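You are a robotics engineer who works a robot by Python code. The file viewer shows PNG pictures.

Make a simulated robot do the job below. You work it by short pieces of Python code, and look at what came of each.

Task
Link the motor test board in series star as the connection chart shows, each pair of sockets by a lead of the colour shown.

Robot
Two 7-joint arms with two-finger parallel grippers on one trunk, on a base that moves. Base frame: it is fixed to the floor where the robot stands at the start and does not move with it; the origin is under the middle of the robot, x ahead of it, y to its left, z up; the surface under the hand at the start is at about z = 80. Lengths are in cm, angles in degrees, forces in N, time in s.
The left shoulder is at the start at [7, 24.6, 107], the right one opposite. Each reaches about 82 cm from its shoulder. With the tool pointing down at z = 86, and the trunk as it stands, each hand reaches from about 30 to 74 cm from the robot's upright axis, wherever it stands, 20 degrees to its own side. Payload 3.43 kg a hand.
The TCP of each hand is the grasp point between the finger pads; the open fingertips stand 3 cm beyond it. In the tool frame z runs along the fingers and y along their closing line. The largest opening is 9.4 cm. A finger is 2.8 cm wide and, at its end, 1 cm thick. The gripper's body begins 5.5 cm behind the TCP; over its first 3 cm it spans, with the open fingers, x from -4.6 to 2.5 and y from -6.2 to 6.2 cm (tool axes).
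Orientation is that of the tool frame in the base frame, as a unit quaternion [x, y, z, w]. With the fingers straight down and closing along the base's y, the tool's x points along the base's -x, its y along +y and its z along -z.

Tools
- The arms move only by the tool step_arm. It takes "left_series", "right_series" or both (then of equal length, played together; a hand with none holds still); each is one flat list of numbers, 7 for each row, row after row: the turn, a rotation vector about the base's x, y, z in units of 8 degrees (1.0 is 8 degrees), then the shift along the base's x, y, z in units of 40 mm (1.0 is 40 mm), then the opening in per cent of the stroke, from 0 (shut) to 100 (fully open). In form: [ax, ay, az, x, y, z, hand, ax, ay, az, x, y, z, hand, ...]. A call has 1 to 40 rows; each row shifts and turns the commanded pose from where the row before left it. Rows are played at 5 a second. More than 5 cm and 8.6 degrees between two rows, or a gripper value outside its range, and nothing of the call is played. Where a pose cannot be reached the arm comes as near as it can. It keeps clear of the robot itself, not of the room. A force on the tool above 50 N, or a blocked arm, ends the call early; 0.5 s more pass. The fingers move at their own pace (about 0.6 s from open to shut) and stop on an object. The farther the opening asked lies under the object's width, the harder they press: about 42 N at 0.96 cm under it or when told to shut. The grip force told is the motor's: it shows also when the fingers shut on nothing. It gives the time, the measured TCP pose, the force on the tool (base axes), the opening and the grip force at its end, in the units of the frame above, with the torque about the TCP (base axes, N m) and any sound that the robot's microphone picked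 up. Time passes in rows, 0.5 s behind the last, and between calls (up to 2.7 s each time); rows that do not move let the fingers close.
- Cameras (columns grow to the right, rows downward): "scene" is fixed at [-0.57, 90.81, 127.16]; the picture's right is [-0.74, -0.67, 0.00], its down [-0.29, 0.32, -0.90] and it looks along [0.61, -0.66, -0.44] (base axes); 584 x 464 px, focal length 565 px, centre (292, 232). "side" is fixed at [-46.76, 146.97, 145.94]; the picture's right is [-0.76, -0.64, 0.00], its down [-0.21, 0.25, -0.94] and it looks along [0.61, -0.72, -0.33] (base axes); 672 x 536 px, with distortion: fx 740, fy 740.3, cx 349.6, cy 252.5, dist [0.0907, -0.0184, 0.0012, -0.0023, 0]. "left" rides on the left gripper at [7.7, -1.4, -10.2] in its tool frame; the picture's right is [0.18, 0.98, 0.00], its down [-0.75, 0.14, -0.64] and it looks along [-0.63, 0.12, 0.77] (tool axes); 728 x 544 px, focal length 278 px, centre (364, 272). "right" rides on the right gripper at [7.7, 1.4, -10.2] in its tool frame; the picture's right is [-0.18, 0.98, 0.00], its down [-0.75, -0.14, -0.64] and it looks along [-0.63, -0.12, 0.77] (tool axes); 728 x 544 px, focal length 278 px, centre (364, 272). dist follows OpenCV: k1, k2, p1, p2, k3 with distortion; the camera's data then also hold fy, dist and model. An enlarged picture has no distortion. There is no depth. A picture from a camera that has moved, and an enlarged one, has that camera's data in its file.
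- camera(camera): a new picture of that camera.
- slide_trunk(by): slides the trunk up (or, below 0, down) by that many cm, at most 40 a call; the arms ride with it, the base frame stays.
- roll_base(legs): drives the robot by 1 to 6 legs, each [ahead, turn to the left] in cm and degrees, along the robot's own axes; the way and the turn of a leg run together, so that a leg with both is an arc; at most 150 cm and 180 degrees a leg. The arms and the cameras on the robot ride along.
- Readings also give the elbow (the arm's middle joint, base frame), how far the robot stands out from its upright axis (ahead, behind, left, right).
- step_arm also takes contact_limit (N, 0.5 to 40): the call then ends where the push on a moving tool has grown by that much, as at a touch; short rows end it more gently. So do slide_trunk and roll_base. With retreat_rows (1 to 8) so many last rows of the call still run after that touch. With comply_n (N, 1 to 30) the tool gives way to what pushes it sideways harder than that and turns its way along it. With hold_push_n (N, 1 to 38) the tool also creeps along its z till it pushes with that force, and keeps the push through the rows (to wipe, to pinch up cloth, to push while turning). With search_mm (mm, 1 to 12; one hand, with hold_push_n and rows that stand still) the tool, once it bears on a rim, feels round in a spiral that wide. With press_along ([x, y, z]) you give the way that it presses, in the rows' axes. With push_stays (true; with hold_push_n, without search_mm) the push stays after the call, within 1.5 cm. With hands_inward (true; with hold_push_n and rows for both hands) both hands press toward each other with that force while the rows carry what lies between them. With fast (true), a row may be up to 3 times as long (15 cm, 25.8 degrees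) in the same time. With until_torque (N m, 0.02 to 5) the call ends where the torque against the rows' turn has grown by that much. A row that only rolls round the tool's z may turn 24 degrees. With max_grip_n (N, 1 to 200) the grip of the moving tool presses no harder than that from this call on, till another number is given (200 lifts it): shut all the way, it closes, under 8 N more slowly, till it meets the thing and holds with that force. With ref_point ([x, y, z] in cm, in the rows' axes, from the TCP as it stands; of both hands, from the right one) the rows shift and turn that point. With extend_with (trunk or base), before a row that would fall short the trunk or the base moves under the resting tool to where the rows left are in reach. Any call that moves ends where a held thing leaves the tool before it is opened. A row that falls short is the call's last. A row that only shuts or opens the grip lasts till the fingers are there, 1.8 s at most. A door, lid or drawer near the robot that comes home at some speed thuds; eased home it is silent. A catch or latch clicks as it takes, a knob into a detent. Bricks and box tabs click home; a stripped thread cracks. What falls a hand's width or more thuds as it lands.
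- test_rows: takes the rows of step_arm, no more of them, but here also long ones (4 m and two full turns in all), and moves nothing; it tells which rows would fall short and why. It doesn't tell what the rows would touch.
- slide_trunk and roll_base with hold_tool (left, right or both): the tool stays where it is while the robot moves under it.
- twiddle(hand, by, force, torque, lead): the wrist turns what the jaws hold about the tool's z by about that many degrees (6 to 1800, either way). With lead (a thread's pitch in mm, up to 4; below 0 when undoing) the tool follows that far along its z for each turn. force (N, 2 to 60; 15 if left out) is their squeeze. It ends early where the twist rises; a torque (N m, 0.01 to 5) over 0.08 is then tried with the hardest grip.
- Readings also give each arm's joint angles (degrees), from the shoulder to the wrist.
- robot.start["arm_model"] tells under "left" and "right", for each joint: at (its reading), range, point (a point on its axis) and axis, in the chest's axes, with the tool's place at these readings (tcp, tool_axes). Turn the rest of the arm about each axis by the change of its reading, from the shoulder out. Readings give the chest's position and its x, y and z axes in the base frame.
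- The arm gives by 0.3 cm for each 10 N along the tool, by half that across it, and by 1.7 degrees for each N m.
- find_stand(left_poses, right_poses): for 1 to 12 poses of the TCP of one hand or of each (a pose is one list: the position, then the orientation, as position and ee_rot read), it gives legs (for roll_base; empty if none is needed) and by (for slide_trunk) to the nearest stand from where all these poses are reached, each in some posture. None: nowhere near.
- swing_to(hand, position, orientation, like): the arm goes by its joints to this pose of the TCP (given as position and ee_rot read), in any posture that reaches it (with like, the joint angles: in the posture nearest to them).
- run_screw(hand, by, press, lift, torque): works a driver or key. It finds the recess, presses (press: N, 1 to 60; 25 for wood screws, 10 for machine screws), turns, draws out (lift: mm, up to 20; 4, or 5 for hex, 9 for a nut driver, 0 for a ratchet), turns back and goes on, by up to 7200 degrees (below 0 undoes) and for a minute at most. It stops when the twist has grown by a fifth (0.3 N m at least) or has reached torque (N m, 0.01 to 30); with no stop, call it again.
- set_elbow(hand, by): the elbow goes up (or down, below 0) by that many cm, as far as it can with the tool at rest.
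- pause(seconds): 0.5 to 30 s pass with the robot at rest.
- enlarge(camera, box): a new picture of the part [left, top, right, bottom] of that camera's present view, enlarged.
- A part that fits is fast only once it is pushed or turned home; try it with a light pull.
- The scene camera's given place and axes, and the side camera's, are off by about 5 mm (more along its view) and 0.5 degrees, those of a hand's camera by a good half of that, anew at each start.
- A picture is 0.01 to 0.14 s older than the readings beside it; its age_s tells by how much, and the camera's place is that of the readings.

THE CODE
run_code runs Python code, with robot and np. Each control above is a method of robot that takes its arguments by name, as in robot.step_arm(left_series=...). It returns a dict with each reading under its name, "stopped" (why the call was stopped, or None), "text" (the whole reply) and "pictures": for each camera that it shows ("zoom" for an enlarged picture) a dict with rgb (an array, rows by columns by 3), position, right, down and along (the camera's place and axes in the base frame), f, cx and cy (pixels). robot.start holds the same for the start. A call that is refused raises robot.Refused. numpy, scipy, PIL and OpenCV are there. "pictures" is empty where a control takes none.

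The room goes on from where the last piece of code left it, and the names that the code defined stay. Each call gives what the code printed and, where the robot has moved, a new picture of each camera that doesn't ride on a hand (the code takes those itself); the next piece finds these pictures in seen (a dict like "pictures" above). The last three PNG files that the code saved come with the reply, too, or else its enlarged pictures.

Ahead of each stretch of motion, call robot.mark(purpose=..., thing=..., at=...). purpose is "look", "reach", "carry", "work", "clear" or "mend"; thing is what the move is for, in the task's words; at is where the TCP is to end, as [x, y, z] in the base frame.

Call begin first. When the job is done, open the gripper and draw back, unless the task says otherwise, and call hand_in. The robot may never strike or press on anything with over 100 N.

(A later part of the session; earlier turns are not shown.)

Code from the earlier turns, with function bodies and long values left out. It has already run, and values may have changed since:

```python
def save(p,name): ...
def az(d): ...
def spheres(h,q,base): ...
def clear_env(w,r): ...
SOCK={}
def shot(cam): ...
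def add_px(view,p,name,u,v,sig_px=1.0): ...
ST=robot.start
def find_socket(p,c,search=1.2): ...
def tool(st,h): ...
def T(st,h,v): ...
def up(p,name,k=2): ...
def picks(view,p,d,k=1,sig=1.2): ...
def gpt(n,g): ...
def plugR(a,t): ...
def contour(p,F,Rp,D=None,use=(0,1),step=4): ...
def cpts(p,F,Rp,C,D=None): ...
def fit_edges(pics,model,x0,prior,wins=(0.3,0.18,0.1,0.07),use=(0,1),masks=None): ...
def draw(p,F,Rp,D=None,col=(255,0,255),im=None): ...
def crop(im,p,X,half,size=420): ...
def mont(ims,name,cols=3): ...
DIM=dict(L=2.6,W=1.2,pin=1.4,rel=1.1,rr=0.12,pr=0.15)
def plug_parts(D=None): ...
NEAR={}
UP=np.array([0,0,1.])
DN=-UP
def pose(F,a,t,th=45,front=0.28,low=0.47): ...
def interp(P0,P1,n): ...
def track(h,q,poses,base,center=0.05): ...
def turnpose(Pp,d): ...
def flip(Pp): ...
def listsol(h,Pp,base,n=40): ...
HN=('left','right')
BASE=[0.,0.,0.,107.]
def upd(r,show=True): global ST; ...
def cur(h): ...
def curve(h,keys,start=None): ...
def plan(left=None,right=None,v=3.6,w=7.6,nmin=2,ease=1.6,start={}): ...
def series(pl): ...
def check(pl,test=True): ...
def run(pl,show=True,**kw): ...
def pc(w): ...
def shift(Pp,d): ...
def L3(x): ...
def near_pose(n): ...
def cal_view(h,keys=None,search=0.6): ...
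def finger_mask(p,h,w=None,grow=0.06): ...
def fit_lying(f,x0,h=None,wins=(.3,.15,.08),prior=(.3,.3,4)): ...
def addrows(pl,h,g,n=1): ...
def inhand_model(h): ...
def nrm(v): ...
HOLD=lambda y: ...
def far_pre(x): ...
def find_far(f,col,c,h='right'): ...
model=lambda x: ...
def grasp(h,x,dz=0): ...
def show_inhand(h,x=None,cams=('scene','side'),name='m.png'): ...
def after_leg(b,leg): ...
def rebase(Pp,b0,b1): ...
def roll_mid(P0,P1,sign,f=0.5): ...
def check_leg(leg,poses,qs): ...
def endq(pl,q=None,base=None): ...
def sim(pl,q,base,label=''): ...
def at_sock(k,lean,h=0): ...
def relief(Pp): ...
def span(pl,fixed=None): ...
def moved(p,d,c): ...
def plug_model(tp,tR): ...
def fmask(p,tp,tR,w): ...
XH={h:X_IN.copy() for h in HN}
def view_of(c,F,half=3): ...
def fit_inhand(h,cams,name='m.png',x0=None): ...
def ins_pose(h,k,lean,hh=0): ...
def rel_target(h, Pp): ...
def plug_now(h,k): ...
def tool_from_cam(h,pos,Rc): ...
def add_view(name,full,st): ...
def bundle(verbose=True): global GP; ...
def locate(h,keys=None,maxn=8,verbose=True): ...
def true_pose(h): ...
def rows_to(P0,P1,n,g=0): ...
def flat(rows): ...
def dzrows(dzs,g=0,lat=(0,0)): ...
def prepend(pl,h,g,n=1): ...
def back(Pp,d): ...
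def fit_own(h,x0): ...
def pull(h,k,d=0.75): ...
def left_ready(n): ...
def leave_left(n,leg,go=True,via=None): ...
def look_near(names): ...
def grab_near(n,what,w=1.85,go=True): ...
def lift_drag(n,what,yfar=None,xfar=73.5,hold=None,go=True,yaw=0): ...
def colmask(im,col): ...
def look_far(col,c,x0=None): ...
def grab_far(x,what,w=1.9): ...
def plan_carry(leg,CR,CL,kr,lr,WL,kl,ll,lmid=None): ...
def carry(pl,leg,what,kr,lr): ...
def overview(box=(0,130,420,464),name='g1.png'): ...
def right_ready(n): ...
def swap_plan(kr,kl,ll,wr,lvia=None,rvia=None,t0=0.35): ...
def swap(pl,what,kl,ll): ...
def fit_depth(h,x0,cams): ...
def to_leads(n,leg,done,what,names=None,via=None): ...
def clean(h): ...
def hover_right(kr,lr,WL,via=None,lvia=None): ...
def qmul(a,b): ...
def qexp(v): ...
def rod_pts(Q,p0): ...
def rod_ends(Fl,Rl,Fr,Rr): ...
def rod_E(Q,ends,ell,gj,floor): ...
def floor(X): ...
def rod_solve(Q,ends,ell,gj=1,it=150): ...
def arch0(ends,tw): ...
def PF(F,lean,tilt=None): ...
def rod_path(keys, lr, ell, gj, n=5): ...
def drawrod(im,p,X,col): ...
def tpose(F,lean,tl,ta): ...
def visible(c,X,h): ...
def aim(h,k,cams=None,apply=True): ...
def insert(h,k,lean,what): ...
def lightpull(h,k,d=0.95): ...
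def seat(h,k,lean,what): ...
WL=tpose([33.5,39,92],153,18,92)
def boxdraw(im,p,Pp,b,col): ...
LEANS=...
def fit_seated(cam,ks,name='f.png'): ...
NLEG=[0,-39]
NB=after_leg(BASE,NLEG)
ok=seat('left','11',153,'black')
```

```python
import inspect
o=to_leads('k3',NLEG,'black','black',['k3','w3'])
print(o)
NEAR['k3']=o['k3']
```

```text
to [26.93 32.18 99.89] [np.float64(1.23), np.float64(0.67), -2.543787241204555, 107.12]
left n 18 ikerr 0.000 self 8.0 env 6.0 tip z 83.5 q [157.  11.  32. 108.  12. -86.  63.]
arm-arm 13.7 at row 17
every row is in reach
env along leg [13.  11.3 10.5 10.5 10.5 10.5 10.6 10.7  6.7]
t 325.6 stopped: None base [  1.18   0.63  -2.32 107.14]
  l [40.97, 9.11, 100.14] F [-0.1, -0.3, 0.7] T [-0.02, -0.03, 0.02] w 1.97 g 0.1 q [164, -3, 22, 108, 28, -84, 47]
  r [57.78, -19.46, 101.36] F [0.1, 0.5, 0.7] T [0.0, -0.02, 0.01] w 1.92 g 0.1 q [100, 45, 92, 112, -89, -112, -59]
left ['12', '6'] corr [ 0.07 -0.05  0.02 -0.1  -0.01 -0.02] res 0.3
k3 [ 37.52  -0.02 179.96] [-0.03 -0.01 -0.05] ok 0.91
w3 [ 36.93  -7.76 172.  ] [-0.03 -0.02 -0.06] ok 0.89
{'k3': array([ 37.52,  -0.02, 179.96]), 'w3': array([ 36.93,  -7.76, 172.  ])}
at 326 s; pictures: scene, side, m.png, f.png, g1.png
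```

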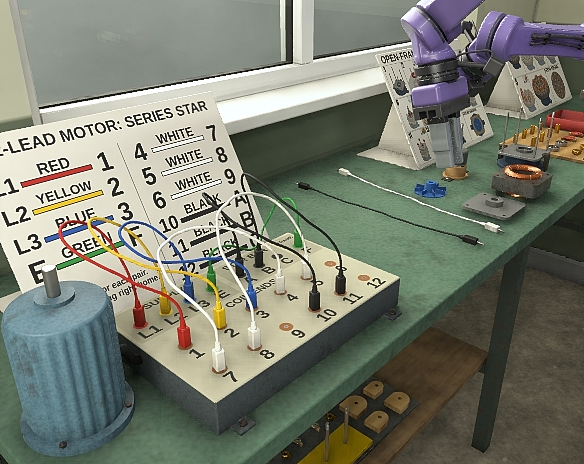

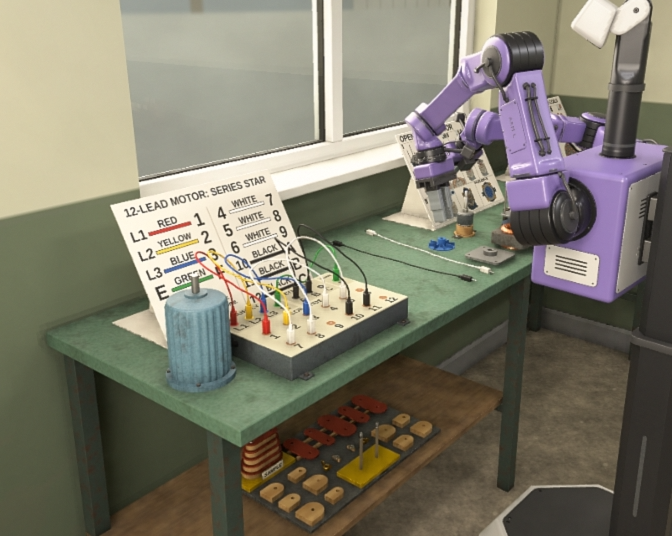

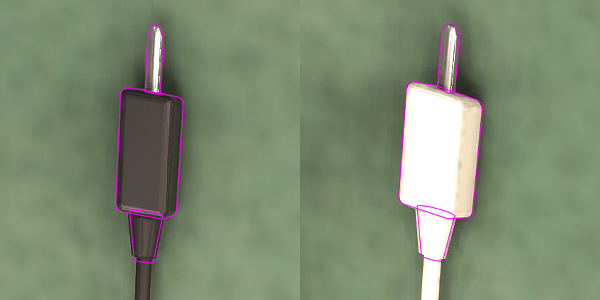

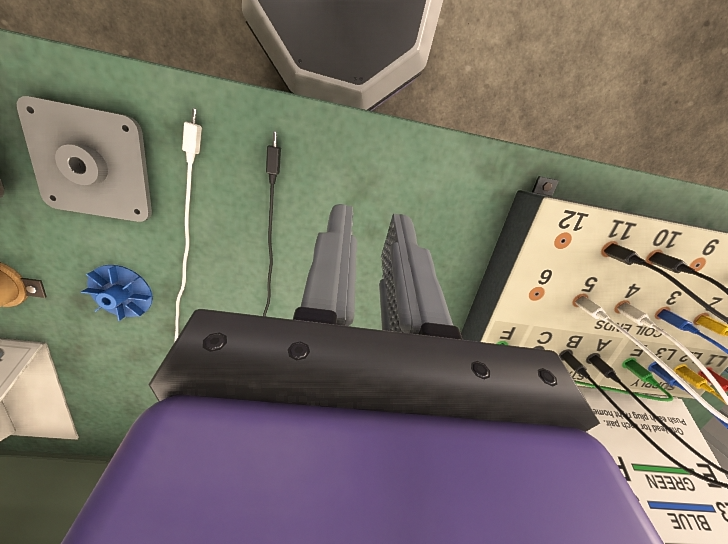

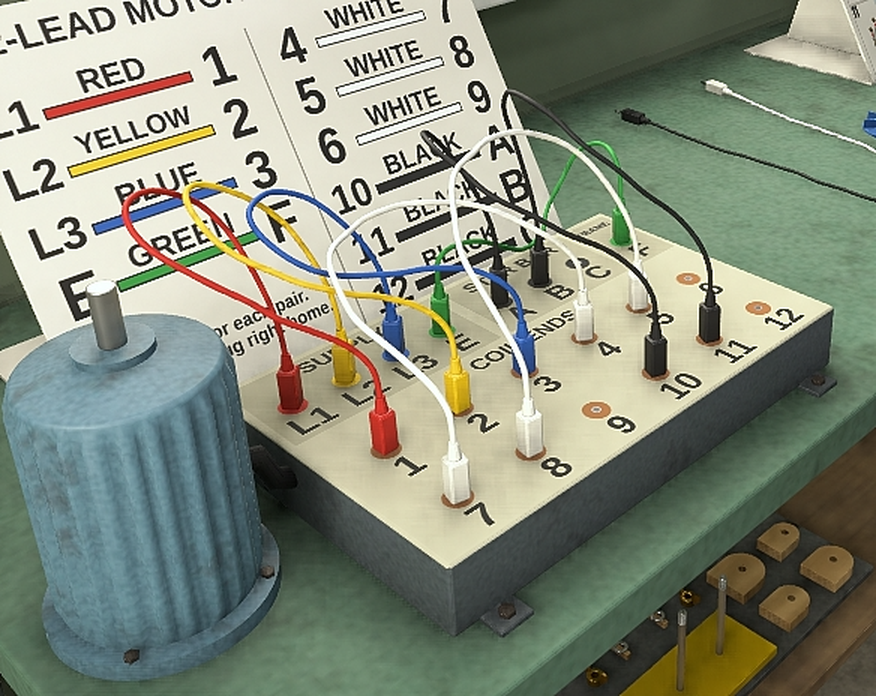

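```python
r=grab_near('k3','black',2.1)
assert 0.95<ST['left_width']<1.2
```

```text
left n 12 ikerr 0.000 self 5.0 env 5.4 tip z 80.2 q [ 113.   -2.   38.   77.   20. -100.   70.]
arm-arm 7.8 at row 5
every row is in reach
t 328.7 stopped: None base [  1.26   0.64  -2.29 107.37]
  l [41.03, -0.12, 83.28] F [-0.3, 0.2, -0.3] T [0.02, -0.03, 0.0] w 1.06 g 42.0 q [117, -11, 28, 76, 33, -100, 62]
  r [57.81, -19.44, 101.36] F [0.1, 1.3, 1.2] T [0.0, 0.01, -0.01] w 1.92 g 0.1 q [99, 45, 92, 112, -89, -112, -59]
   ["left joints allow a turn about the tool's z of: [310.0, -60.0]"]
left no sockets seen
left own [ 0.59 -0.03  4.32 45.   -0.07] ok 0.75 s 0.08 t 0.00
off [ 0.14 -0.08 -0.08]
at 329 s; pictures: scene, side, m.png
```

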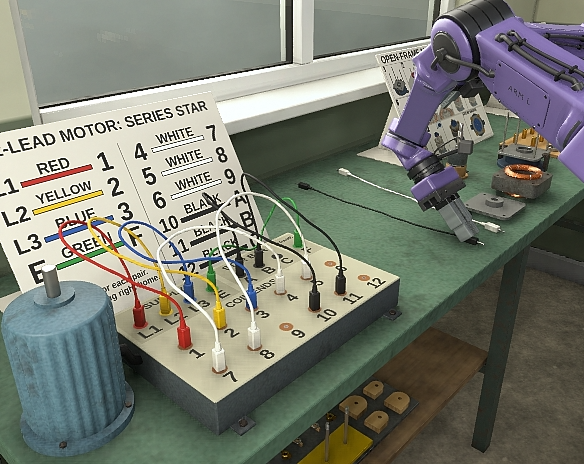

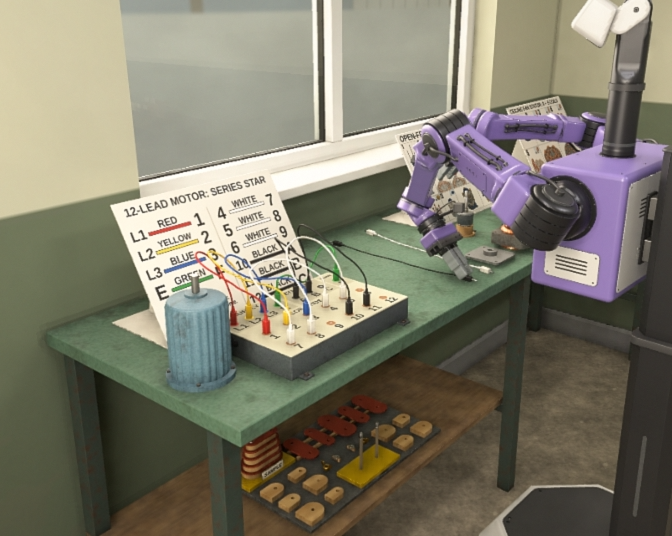

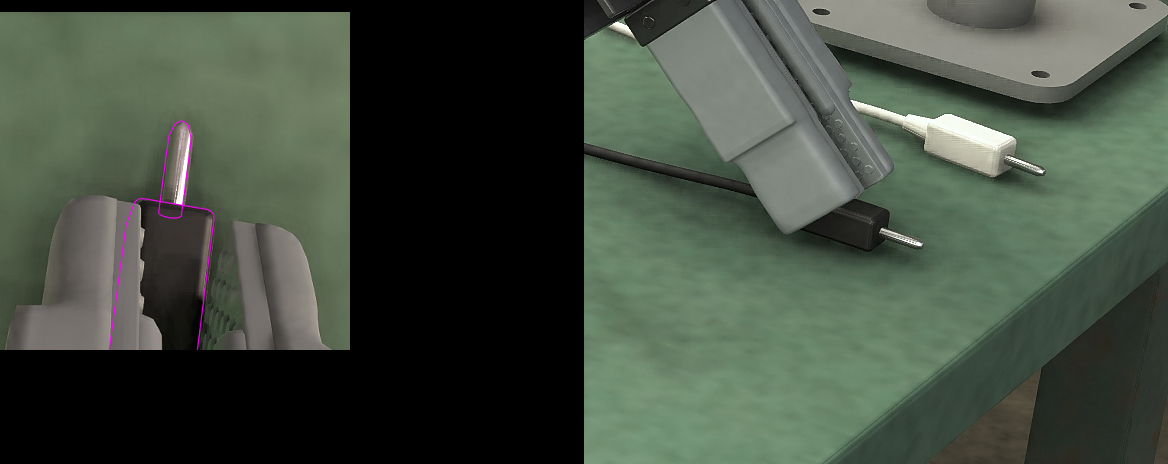

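```python
xf=lift_drag('k3','black',yfar=0.0,xfar=73.7)
print(xf)
```

```text
left n 15 ikerr 0.000 self 4.3 env 6.3 tip z 81.1 q [149.  20.  44. 130. -24. -40.  55.]
right n 15 ikerr 0.000 self 9.0 env 6.9 tip z 85.7 q [  95.   13.   76.   83. -108.  -77.  -76.]
arm-arm 7.5 at row 13
every row is in reach
t 332.2 stopped: None base [  1.21   0.66  -2.29 106.92]
  l [34.51, 1.71, 91.9] F [0.3, 0.4, -0.1] T [0.02, 0.01, 0.02] w 1.06 g 42.2 q [161, 8, 36, 130, 8, -36, 27]
  r [64.74, -0.09, 88.67] F [-0.2, -0.5, 0.2] T [-0.03, 0.0, 0.0] w 1.92 g 0.0 q [86, 14, 87, 84, -113, -84, -79]
   ["left joints allow a turn about the tool's z of: [270.0, -170.0]", "right joints allow a turn about the tool's z of: [280.0, -100.0]"]
far [73.63 -0.01  0.72] [73.64  0.03 -0.27] ok 0.55
[73.64  0.03 -0.27]
at 332 s; pictures: scene, side, m.png
```

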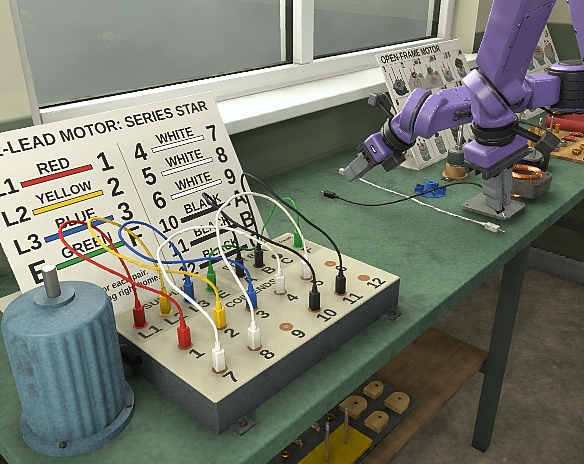

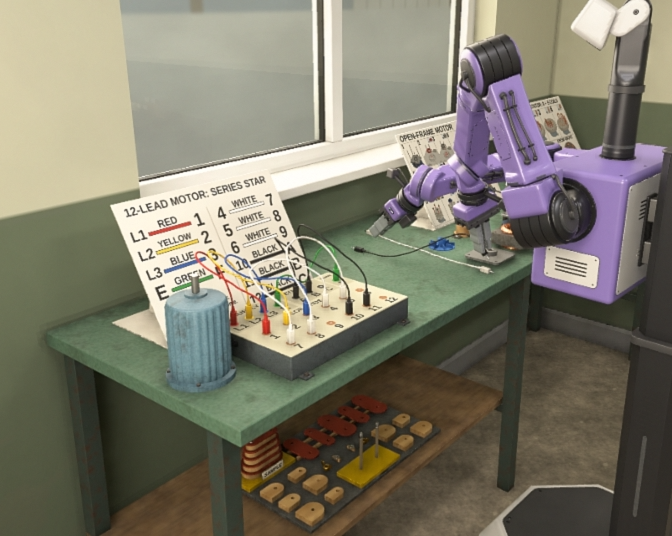

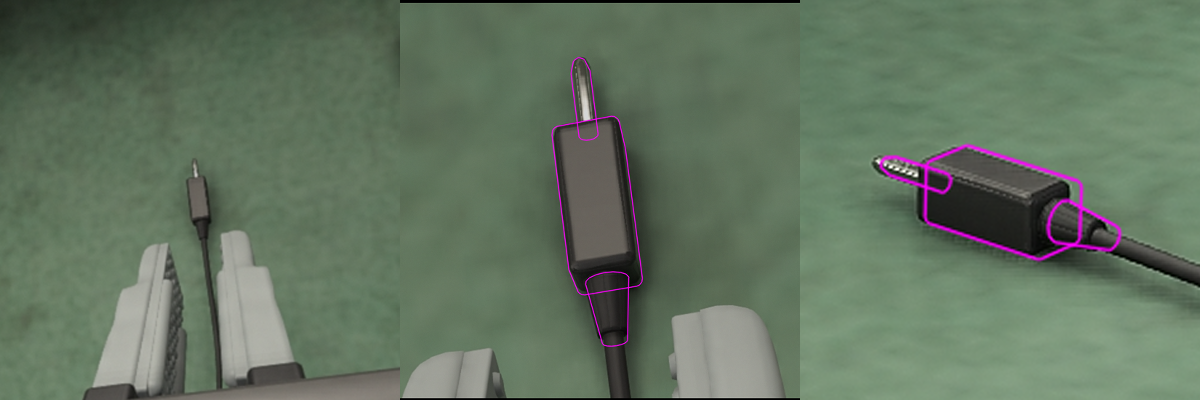

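```python
r=grab_far(xf+[-0.04,0,0],'black',2.1)
assert 0.95<ST['right_width']<1.2
LEG=[0,37];CR=pose([49,27,97],DN,az(218));CL=tpose([29.5,36,96],158,16,85);WL=tpose([33,36,92],155,18,92)
pl=plan_carry(LEG,CR,CL,'C',213,WL,'12',155)
```

```text
right n 9 ikerr 0.000 self 7.5 env 3.9 tip z 80.2 q [  88.    5.   75.   64. -112.  -66.  -86.]
arm-arm 7.9 at row 0
every row is in reach
t 334.6 stopped: None base [  1.12   0.72  -2.29 107.12]
  l [34.61, 1.8, 92.03] F [0.8, 0.3, -0.4] T [0.0, -0.02, -0.01] w 1.06 g 41.5 q [160, 7, 36, 130, 7, -35, 26]
  r [70.26, 0.17, 83.36] F [0.5, 0.1, -0.6] T [-0.02, 0.01, -0.01] w 1.07 g 41.7 q [81, 6, 85, 64, -119, -71, -89]
   ["right joints allow a turn about the tool's z of: [290.0, -90.0]"]
right own [ 0.62  0.03  4.36 45.   -0.41] ok 0.72 s 0.13 t 0.00
off [0.03 0.08 0.11]
stand [  1.1   0.7  34.7 107.1]
now-frame targets [ 52.53  -7.15 100.39] [44.26 14.75 99.05]
left n 25 ikerr 0.000 self 7.7 env 12.0 tip z 87.4 q [131.  81.  54. 132. -44. -51.   1.]
right n 25 ikerr 0.000 self 7.8 env 3.0 tip z 81.3 q [110.  36.  82. 120. -90. -95. 113.]
arm-arm 8.3 at row 8
every row is in reach
span [34. 30. 27. 25. 23. 22. 21. 21. 22.] max 34.3
env along leg [12.  12.2 12.8 13.9 14.6 14.3 14.5 14.7 15.5]
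hover l n 6 ikerr 0.000 self 18.0 env 13.6 q [118.  74.  58. 125. -41. -40. -15.] elb [-15.  53. 111.]
hover r n 6 ikerr 0.000 self 10.6 env 5.2 q [ 100.   21.   74.   96. -104.  -83.  111.] elb [ 48.  -6. 111.]
hover arm-arm 10.6 at row 5
ins r n 3 ikerr 0.000 self 10.5 env 3.0 q [  99.   21.   72.   95. -107.  -80.  113.] elb [ 48.  -6. 110.]
ins arm-arm 10.2 at row 2
left l n 10 ikerr 0.000 self 14.0 env 6.0 q [122.  42.  47. 121. -93. -20.  28.] elb [ -0.  51. 118.]
left r n 10 ikerr 0.000 self 10.4 env 3.5 q [116.  65.  74. 129. -95. -84.  96.] elb [ 46. -28. 113.]
left arm-arm 8.3 at row 1
at 335 s; pictures: scene, side, m.png
```

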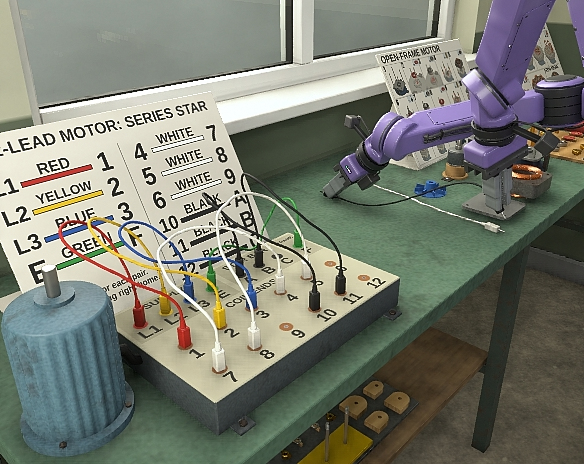

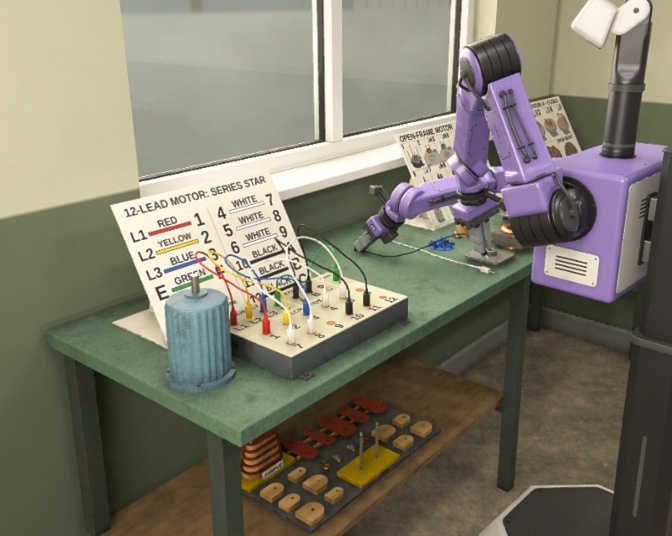

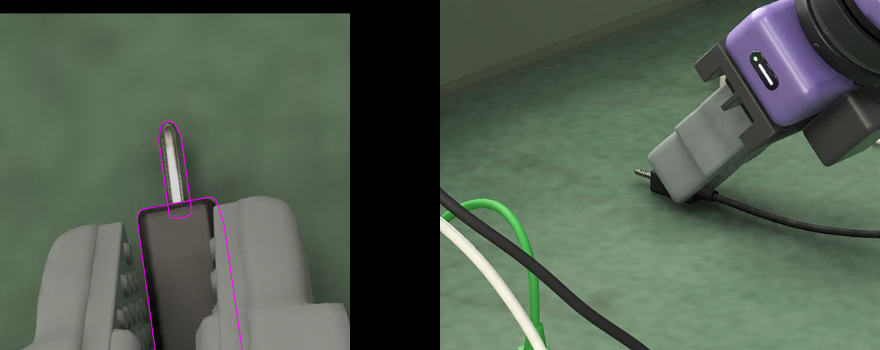

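```python
carry(pl,LEG,'black','C',213)
hover_right('C',213,WL)
aim('right','C')
overview()
print(ST.get('right_elbow'))
```

```text
t 342.4 stopped: None base [  1.23   0.57  34.55 107.21]
  l [27.26, 37.77, 99.08] F [0.2, -0.4, 0.3] T [-0.01, 0.03, -0.01] w 1.06 g 41.9 q [169, 65, 12, 132, -22, -36, -23]
  r [46.93, 25.12, 100.47] F [0.5, -0.4, -0.6] T [0.01, -0.02, 0.01] w 1.07 g 41.8 q [78, 32, 113, 120, -94, -121, 112]
right ['6', 'C', '9'] corr [ 0.18 -0.08  0.04  0.    0.04 -0.1 ] res 0.5
right own [ 0.62 -0.    4.35 45.   -1.11] ok 0.87 s 0.13 t -0.00
left n 7 ikerr 0.000 self 17.4 env 13.6 tip z 90.4 q [139.  68.  34. 126. -28. -33. -28.]
right n 7 ikerr 0.000 self 10.9 env 5.4 tip z 86.0 q [  83.   23.   94.   96. -112.  -94.  106.]
arm-arm 10.8 at row 6
every row is in reach
span [22. 22. 23.] max 22.7
t 344.5 stopped: None base [  1.18   0.7   34.52 107.04]
  l [30.46, 38.14, 94.88] F [-0.6, 0.5, 0.1] T [0.0, 0.0, -0.04] w 1.06 g 41.5 q [145, 64, 27, 126, -19, -31, -36]
  r [52.87, 33.22, 91.07] F [0.5, 0.2, -0.1] T [0.0, 0.0, -0.01] w 1.07 g 41.9 q [72, 22, 106, 96, -117, -101, 102]
   ["left joints allow a turn about the tool's z of: [160.0, -270.0]", "right joints allow a turn about the tool's z of: [100.0, -280.0]"]
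right ['C'] corr [-0.01 -0.07  0.01 -0.    0.01 -0.06] res 0.2
right own [ 0.62 -0.    4.36 45.   -1.22] ok 0.84 s 0.13 t -0.00
left ['12', '9', '6'] corr [ 0.01 -0.   -0.09 -0.03  0.08 -0.05] res 0.5
   left dt 0.05 ds -0.00 ok 0.64
   scene dt -0.17 ds 0.07 ok 0.88
   side dt -0.16 ds 0.02 ok 0.74
right own [ 0.57 -0.01  4.47 45.   -1.06] ok 0.83 s 0.17 t -0.12
right C face [0.17 0.06 2.48] tip [0.17 0.06 1.06] tilt [0.21 0.05]
[47.37, -7.04, 99.19]
at 344 s; pictures: scene, side, m.png, g1.png
```

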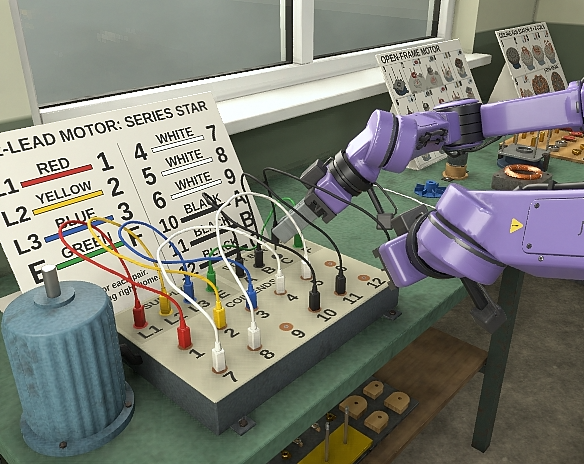

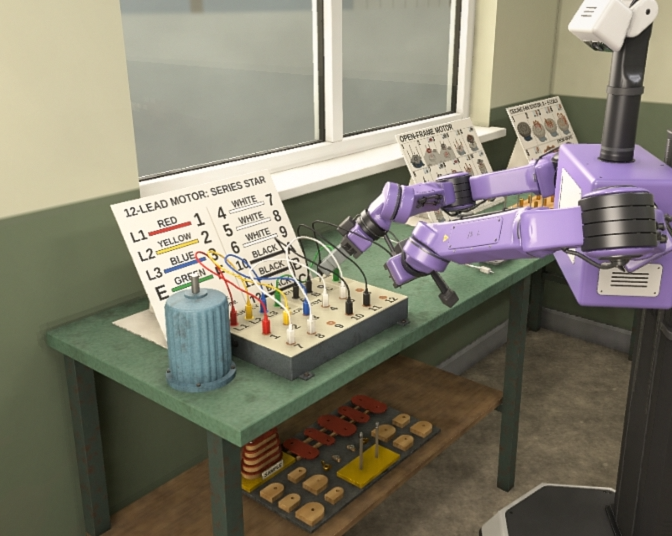

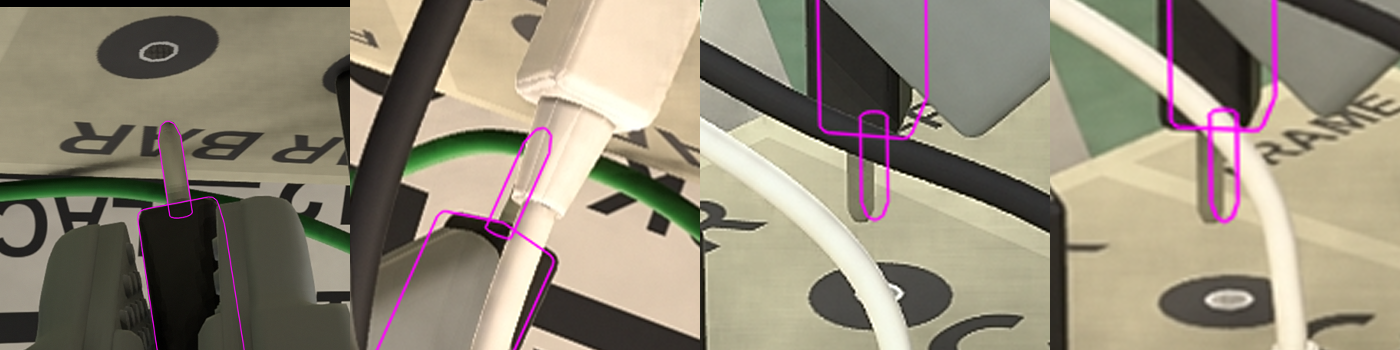

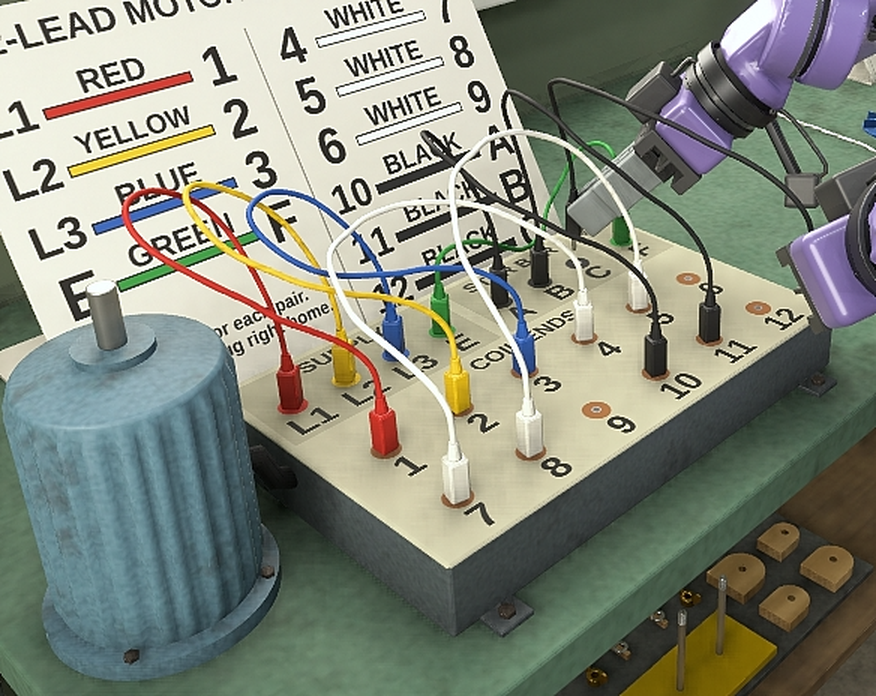

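```python
aim('right','C',cams=['scene','side'])
ok=seat('right','C',213,'black');LEANS['C']=213
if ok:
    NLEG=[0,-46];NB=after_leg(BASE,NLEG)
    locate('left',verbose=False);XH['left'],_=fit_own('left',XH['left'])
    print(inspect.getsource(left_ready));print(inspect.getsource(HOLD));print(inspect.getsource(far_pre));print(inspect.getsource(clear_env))
overview()
```

```text
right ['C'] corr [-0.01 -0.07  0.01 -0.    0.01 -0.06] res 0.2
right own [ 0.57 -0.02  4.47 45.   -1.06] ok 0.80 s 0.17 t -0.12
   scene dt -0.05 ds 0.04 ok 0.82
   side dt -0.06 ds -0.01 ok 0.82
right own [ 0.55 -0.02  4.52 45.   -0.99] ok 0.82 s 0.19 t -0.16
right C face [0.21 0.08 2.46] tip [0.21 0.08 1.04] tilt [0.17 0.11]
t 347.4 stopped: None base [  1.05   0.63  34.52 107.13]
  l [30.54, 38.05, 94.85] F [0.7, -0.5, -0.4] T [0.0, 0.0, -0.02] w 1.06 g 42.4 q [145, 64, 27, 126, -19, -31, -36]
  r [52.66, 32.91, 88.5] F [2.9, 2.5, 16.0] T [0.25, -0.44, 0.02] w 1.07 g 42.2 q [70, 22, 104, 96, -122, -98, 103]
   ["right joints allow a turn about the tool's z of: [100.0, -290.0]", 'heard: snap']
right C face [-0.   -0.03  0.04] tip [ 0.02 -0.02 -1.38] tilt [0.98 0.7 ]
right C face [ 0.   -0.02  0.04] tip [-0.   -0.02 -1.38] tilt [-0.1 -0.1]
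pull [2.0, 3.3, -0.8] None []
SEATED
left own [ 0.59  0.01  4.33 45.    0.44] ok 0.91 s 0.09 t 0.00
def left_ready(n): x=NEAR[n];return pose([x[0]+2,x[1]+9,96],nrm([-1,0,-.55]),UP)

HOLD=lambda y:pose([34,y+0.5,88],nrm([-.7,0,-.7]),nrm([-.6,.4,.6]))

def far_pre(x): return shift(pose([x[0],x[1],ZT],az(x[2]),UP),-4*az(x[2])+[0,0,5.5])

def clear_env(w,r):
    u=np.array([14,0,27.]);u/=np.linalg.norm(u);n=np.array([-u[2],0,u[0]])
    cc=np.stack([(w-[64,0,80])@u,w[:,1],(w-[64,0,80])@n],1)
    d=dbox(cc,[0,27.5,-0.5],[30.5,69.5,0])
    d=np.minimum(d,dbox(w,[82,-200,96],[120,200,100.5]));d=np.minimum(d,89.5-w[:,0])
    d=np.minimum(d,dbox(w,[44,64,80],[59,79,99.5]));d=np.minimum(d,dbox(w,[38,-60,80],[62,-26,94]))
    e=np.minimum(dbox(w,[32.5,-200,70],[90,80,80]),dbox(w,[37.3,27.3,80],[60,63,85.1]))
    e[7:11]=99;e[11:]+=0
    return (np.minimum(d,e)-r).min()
at 348 s; pictures: scene, side, m.png, g1.png
```

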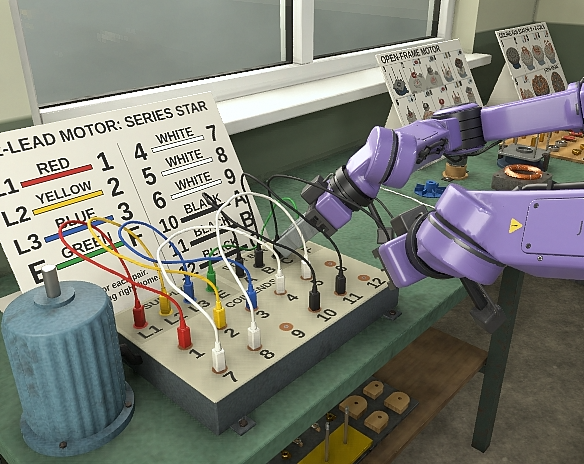

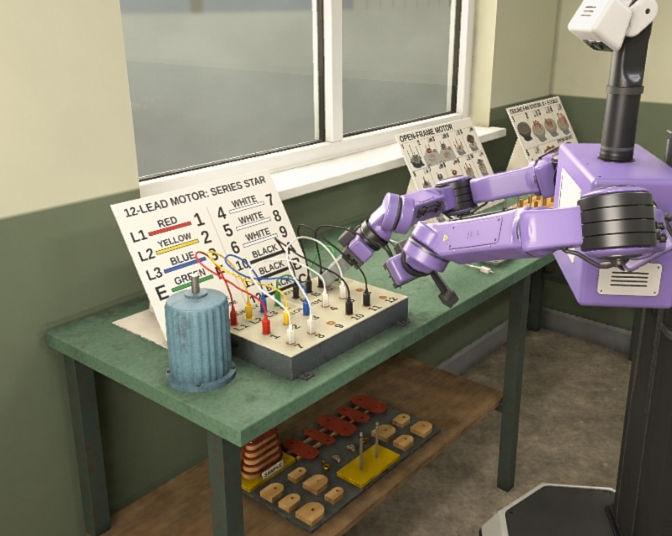

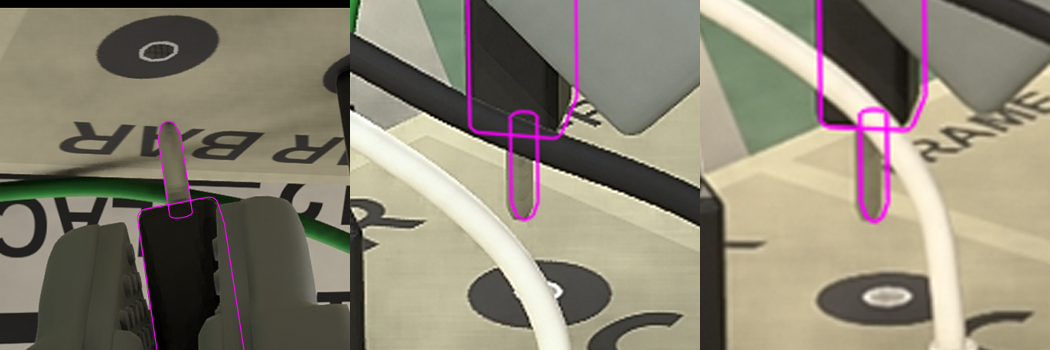

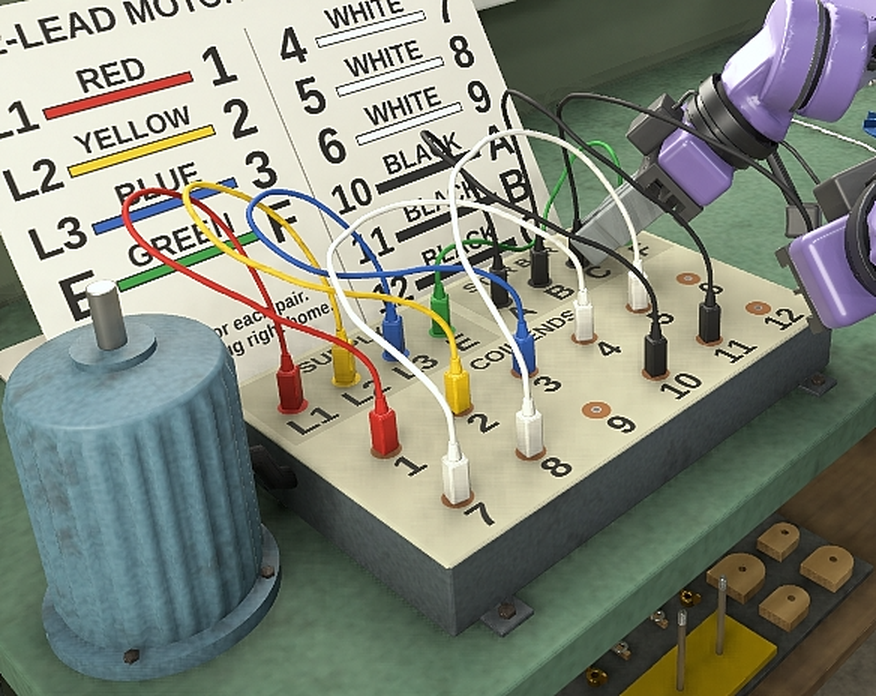

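```python
print(ST['right_elbow'],ST['left_elbow'])
wr=rebase(pose([61,-7.8-21,98.5],az(-28),UP),NB,BASE)
pl=swap_plan('C','12',155,wr,rvia=[51,21,100],lvia=tpose([37.5,33,91],155,16,92),t0=0.35)
q=np.radians(ST['right_joint angles']);qs,w=track('right',q,pl['right']['poses'],BASE)
for qq,p in list(zip(qs,pl['right']['poses']))[::2]:
    c,w_,r_=spheres('right',qq,BASE);print(np.round(p[0],1),np.degrees(qq).round(),'env %.1f'%clear_env(w_,r_))
print(np.round(w_,0),r_)
```

```text
[47.54, -7.31, 98.61] [-13.22, 51.26, 116.99]
right to [ 60.71  22.25 101.14]
left n 27 ikerr 0.000 self 11.7 env 8.4 tip z 85.9 q [139.  29.  32. 121. -45.  -5. -14.]
right n 27 ikerr 0.000 self 10.7 env 3.3 tip z 83.7 q [109.  39.  80. 102. -90. -97. -68.]
arm-arm 9.0 at row 3
every row is in reach
max span 23.3
[52.8 33.  88.7] [  72.   22.  102.   96. -119.  -98.  103.] env 3.3
[52.  32.7 89.4] [  76.   23.   99.   97. -116.  -98.  106.] env 4.1
[48.7 29.8 94.1] [  82.   27.   99.  108. -105. -108.  114.] env 9.6
[49.1 26.4 96.6] [  88.   33.   97.  114.  -97. -108.   99.] env 12.4
[49.5 24.2 97.9] [  94.   37.   95.  117.  -92. -107.   83.] env 12.6
[50.  22.5 98.9] [  98.   40.   93.  118.  -88. -106.   66.] env 13.0
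[50.5 21.4 99.6] [ 101.   42.   91.  119.  -85. -106.   50.] env 13.5
[ 51.2  21.  100.1] [ 104.   42.   89.  118.  -83. -106.   34.] env 13.9
[ 52.2  21.  100.4] [ 106.   41.   87.  116.  -82. -106.   17.] env 14.2
[ 53.7  21.1 100.7] [ 107.   41.   85.  113.  -82. -106.   -1.] env 14.4
[ 55.4  21.2 100.9] [ 108.   40.   84.  111.  -84. -104.  -19.] env 14.6
[ 57.4  21.5 101. ] [ 108.   40.   82.  108.  -86. -102.  -37.] env 13.2
[ 59.4  21.9 101.1] [ 108.   39.   81.  104.  -88. -100.  -56.] env 11.4
[ 60.7  22.3 101.1] [109.  39.  80. 102. -90. -97. -68.] env 10.2
[[ 33. -16. 110.]
 [ 40. -16. 112.]
 [ 49. -15. 115.]
 [ 51.  -8. 115.]
 [ 50.  -1. 115.]
 [ 49.   6. 115.]
 [ 49.  12. 115.]
 [ 62.  23. 100.]
 [ 61.  22. 101.]
 [ 59.  22. 103.]
 [ 58.  21. 104.]
 [ 55.  24. 106.]
 [ 53.  24. 108.]
 [ 56.  21. 106.]
 [ 54.  20. 108.]
 [ 57.  17. 106.]
 [ 55.  17. 108.]
 [ 53.  20. 106.]
 [ 52.  19. 110.]
 [ 50.  19. 112.]
 [ 48.  18. 115.]
 [ 56.  21. 114.]
 [ 59.  22. 116.]] [4.8 4.8 6.5 4.5 4.3 4.2 4.2 1.6 1.9 2.2 2.4 2.5 2.5 2.5 2.5 2.5 2.5 2.3 3.6 4.  4.8 1.2 2.3]
at 348 s; pictures: scene, side, 1914_zoom.png, 1915_zoom.png, 1916_zoom.png
```

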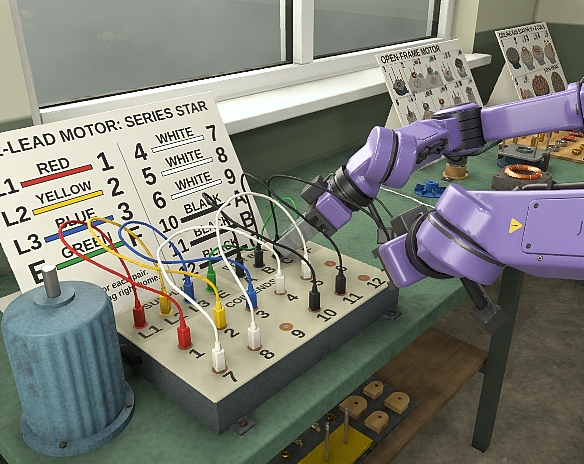

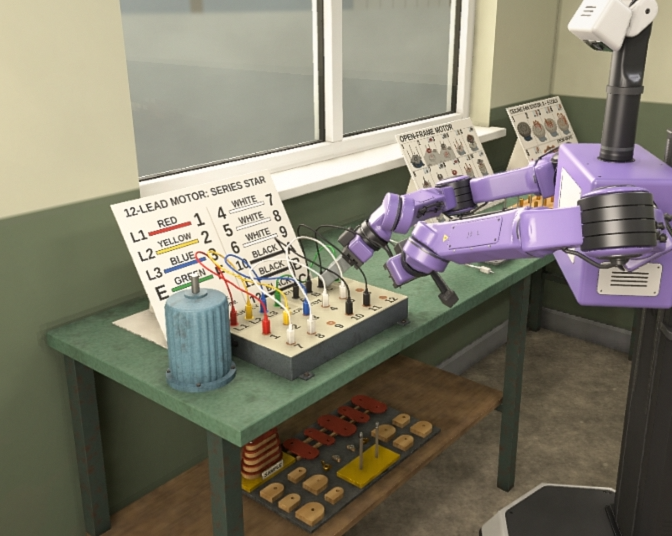

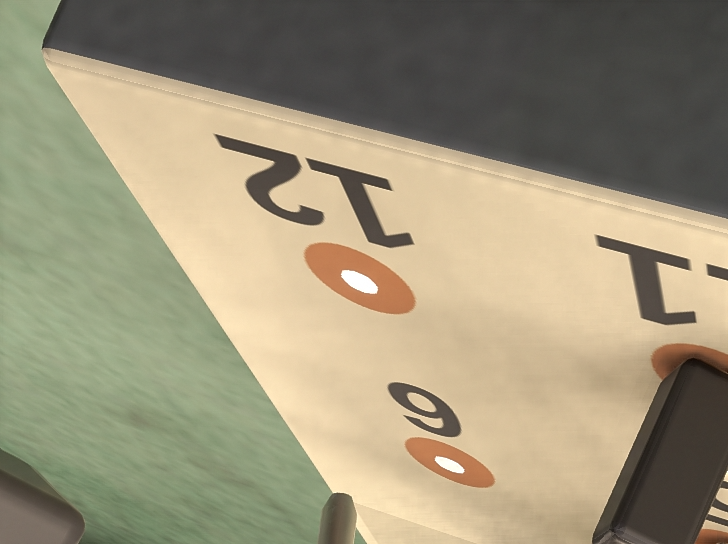

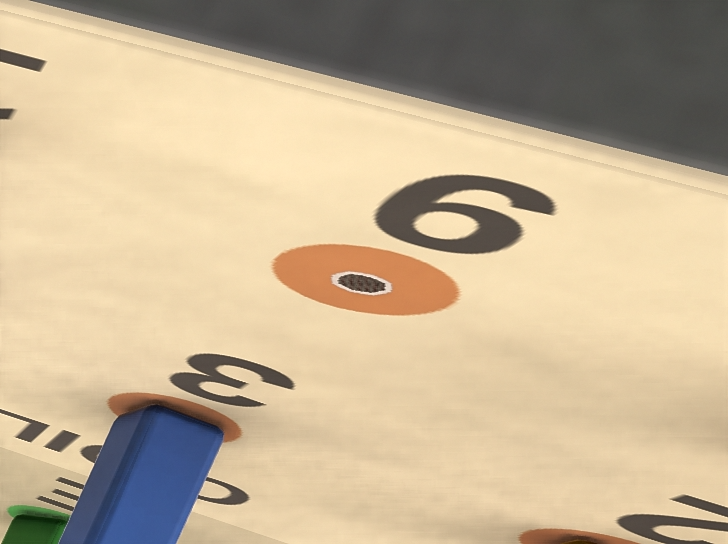

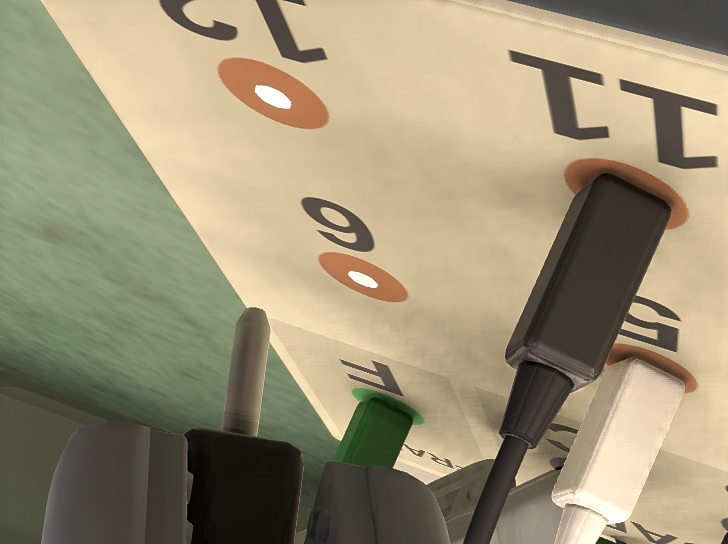

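```python
qs,w=track('right',q,pl['right']['poses'],BASE,center=0.0)
for i in range(0,len(qs),2):
    qq=qs[i];p=pl['right']['poses'][i];c,w_,r_=spheres('right',qq,BASE)
    print(np.round(p[0],1),np.degrees(qq).round(),'env %.1f'%clear_env(w_,r_),'elb',w_[2].round(),'cam',w_[-1].round(),'L',np.round(pl['left']['poses'][i][0],1))
qe=dict(right=qs[-1],left=endq(pl)['left'])
check_leg(NLEG,None,qe)
```

```text
[52.8 33.  88.7] [  70.   22.  104.   96. -120.  -99.  102.] env 3.3 elb [47. -7. 98.] cam [41. 25. 90.] L [30.5 38.3 94.9]
[52.  32.7 89.4] [  71.   22.  104.   97. -118. -101.  104.] env 4.1 elb [47. -7. 99.] cam [40. 25. 91.] L [30.6 38.2 94.9]
[48.7 29.8 94.1] [  73.   25.  108.  108. -108. -114.  111.] env 9.6 elb [ 48.  -9. 100.] cam [37. 22. 96.] L [30.6 38.2 94.9]
[49.1 26.4 96.6] [  76.   31.  109.  114. -100. -117.   97.] env 10.1 elb [ 49. -11. 102.] cam [39. 17. 99.] L [30.6 38.2 94.9]
[49.5 24.2 97.9] [  78.   35.  110.  117.  -94. -119.   82.] env 9.2 elb [ 49. -13. 103.] cam [ 41.  13. 101.] L [31.2 37.7 94.8]
[50.  22.5 98.9] [  80.   37.  111.  118.  -90. -121.   67.] env 8.7 elb [ 50. -14. 104.] cam [ 43.  11. 104.] L [32.6 36.8 94.5]
[50.5 21.4 99.6] [  81.   39.  111.  119.  -86. -123.   51.] env 8.6 elb [ 50. -15. 104.] cam [ 46.   9. 106.] L [34.2 35.7 94.2]
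[ 51.2  21.  100.1] [  82.   39.  111.  118.  -84. -126.   36.] env 8.8 elb [ 50. -15. 105.] cam [ 48.   9. 108.] L [35.3 34.8 93.9]
[ 52.2  21.  100.4] [  82.   38.  112.  116.  -84. -127.   19.] env 9.1 elb [ 50. -15. 105.] cam [ 51.  11. 110.] L [35.9 34.  93.6]
[ 53.7  21.1 100.7] [  81.   38.  112.  113.  -85. -128.    2.] env 9.2 elb [ 50. -14. 105.] cam [ 53.  12. 112.] L [36.4 33.3 93.4]
[ 55.4  21.2 100.9] [  81.   37.  113.  111.  -88. -127.  -17.] env 9.2 elb [ 50. -14. 104.] cam [ 55.  15. 114.] L [37.  32.8 93.1]
[ 57.4  21.5 101. ] [  80.   37.  114.  108.  -91. -125.  -36.] env 9.2 elb [ 50. -14. 104.] cam [ 57.  17. 115.] L [37.5 32.4 92.5]
[ 59.4  21.9 101.1] [  80.   36.  114.  104.  -96. -122.  -57.] env 9.2 elb [ 50. -14. 104.] cam [ 59.  20. 115.] L [38.1 32.1 91.6]
[ 60.7  22.3 101.1] [  80.   36.  114.  102.  -99. -119.  -69.] env 9.3 elb [ 50. -14. 104.] cam [ 59.  22. 116.] L [38.5 32.  90.9]
env along leg [8.4 6.  3.9 3.5 3.5 3.5 4.7 5.4 4.1]
at 348 s; pictures: none, as the robot has not moved
```

```python
swap(pl,'black','12',155)
aim('left','12')
overview()
print(ST['right_elbow'])
```

```text
t 354.8 stopped: None base [  1.21   0.69  34.52 107.04]
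  l [38.37, 32.07, 90.82] F [-0.3, 0.5, 0.9] T [0.0, 0.01, 0.0] w 1.06 g 41.8 q [141, 27, 30, 122, -23, -4, -34]
  r [60.48, 22.17, 101.11] F [0.4, 0.3, 0.0] T [-0.01, 0.0, 0.02] w 1.91 g 0.0 q [80, 36, 113, 103, -98, -120, -69]
   ["left joints allow a turn about the tool's z of: [190.0, -300.0]", "right joints allow a turn about the tool's z of: [250.0, -100.0]"]
left ['12', '6'] corr [ 0.06  0.03  0.03 -0.02 -0.   -0.08] res 0.8
left own [ 0.6   0.01  4.33 45.    0.17] ok 0.92 s 0.09 t 0.00
   scene dt 0.02 ds 0.01 ok 1.00
   side dt 0.02 ds -0.02 ok 0.89
left own [ 0.6   0.    4.31 45.    0.2 ] ok 0.93 s 0.09 t 0.02
left 12 face [-0.11 -0.08  2.42] tip [-0.11 -0.08  1.  ] tilt [-0.22 -0.23]
[49.97, -13.67, 104.04]
at 355 s; pictures: scene, side, m.png, g1.png
```

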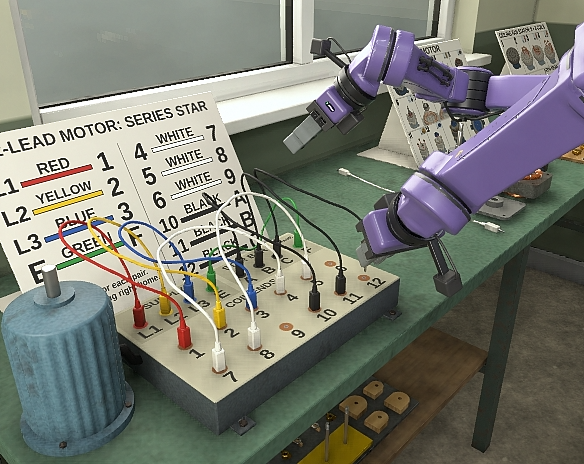

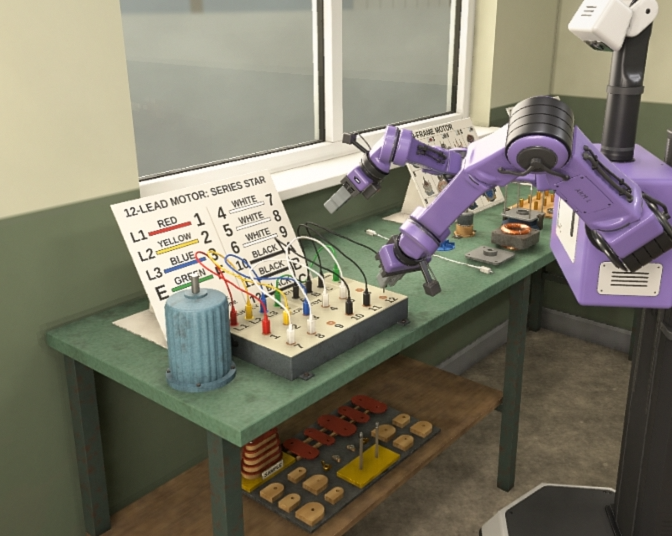

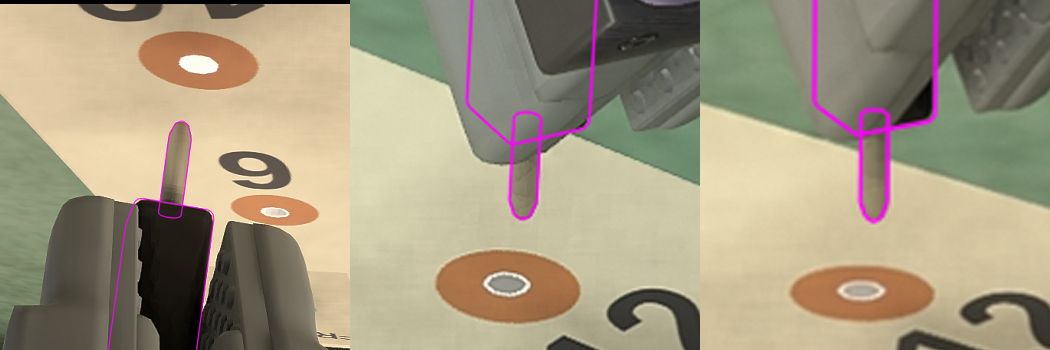

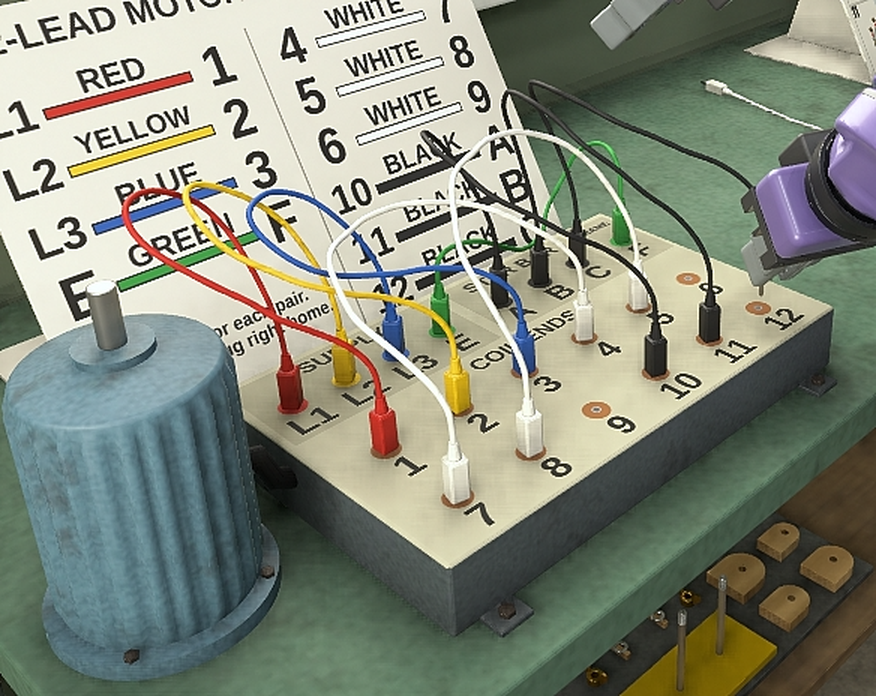

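```python
ok=seat('left','12',155,'black');LEANS['12']=155
overview()
```

```text
t 357.8 stopped: None base [  1.09   0.63  34.51 107.08]
  l [38.39, 32.05, 88.5] F [-0.2, -1.1, 16.0] T [-0.14, -0.28, -0.01] w 1.06 g 41.8 q [136, 27, 30, 121, -26, 2, -37]
  r [60.41, 22.05, 101.24] F [-0.5, -0.7, 0.0] T [0.03, -0.01, 0.03] w 1.91 g 0.0 q [80, 36, 113, 103, -98, -120, -69]
   ["left joints allow a turn about the tool's z of: [200.0, -340.0]", 'heard: snap']
left 12 face [-0.08  0.02 -0.01] tip [-0.06  0.02 -1.43] tilt [ 1.05 -0.14]
left 12 face [-0.01  0.03 -0.08] tip [-0.01  0.03 -1.5 ] tilt [-0.01 -0.04]
pull [1.9, -1.7, -3.4] None []
SEATED
at 359 s; pictures: scene, side, g1.png
```

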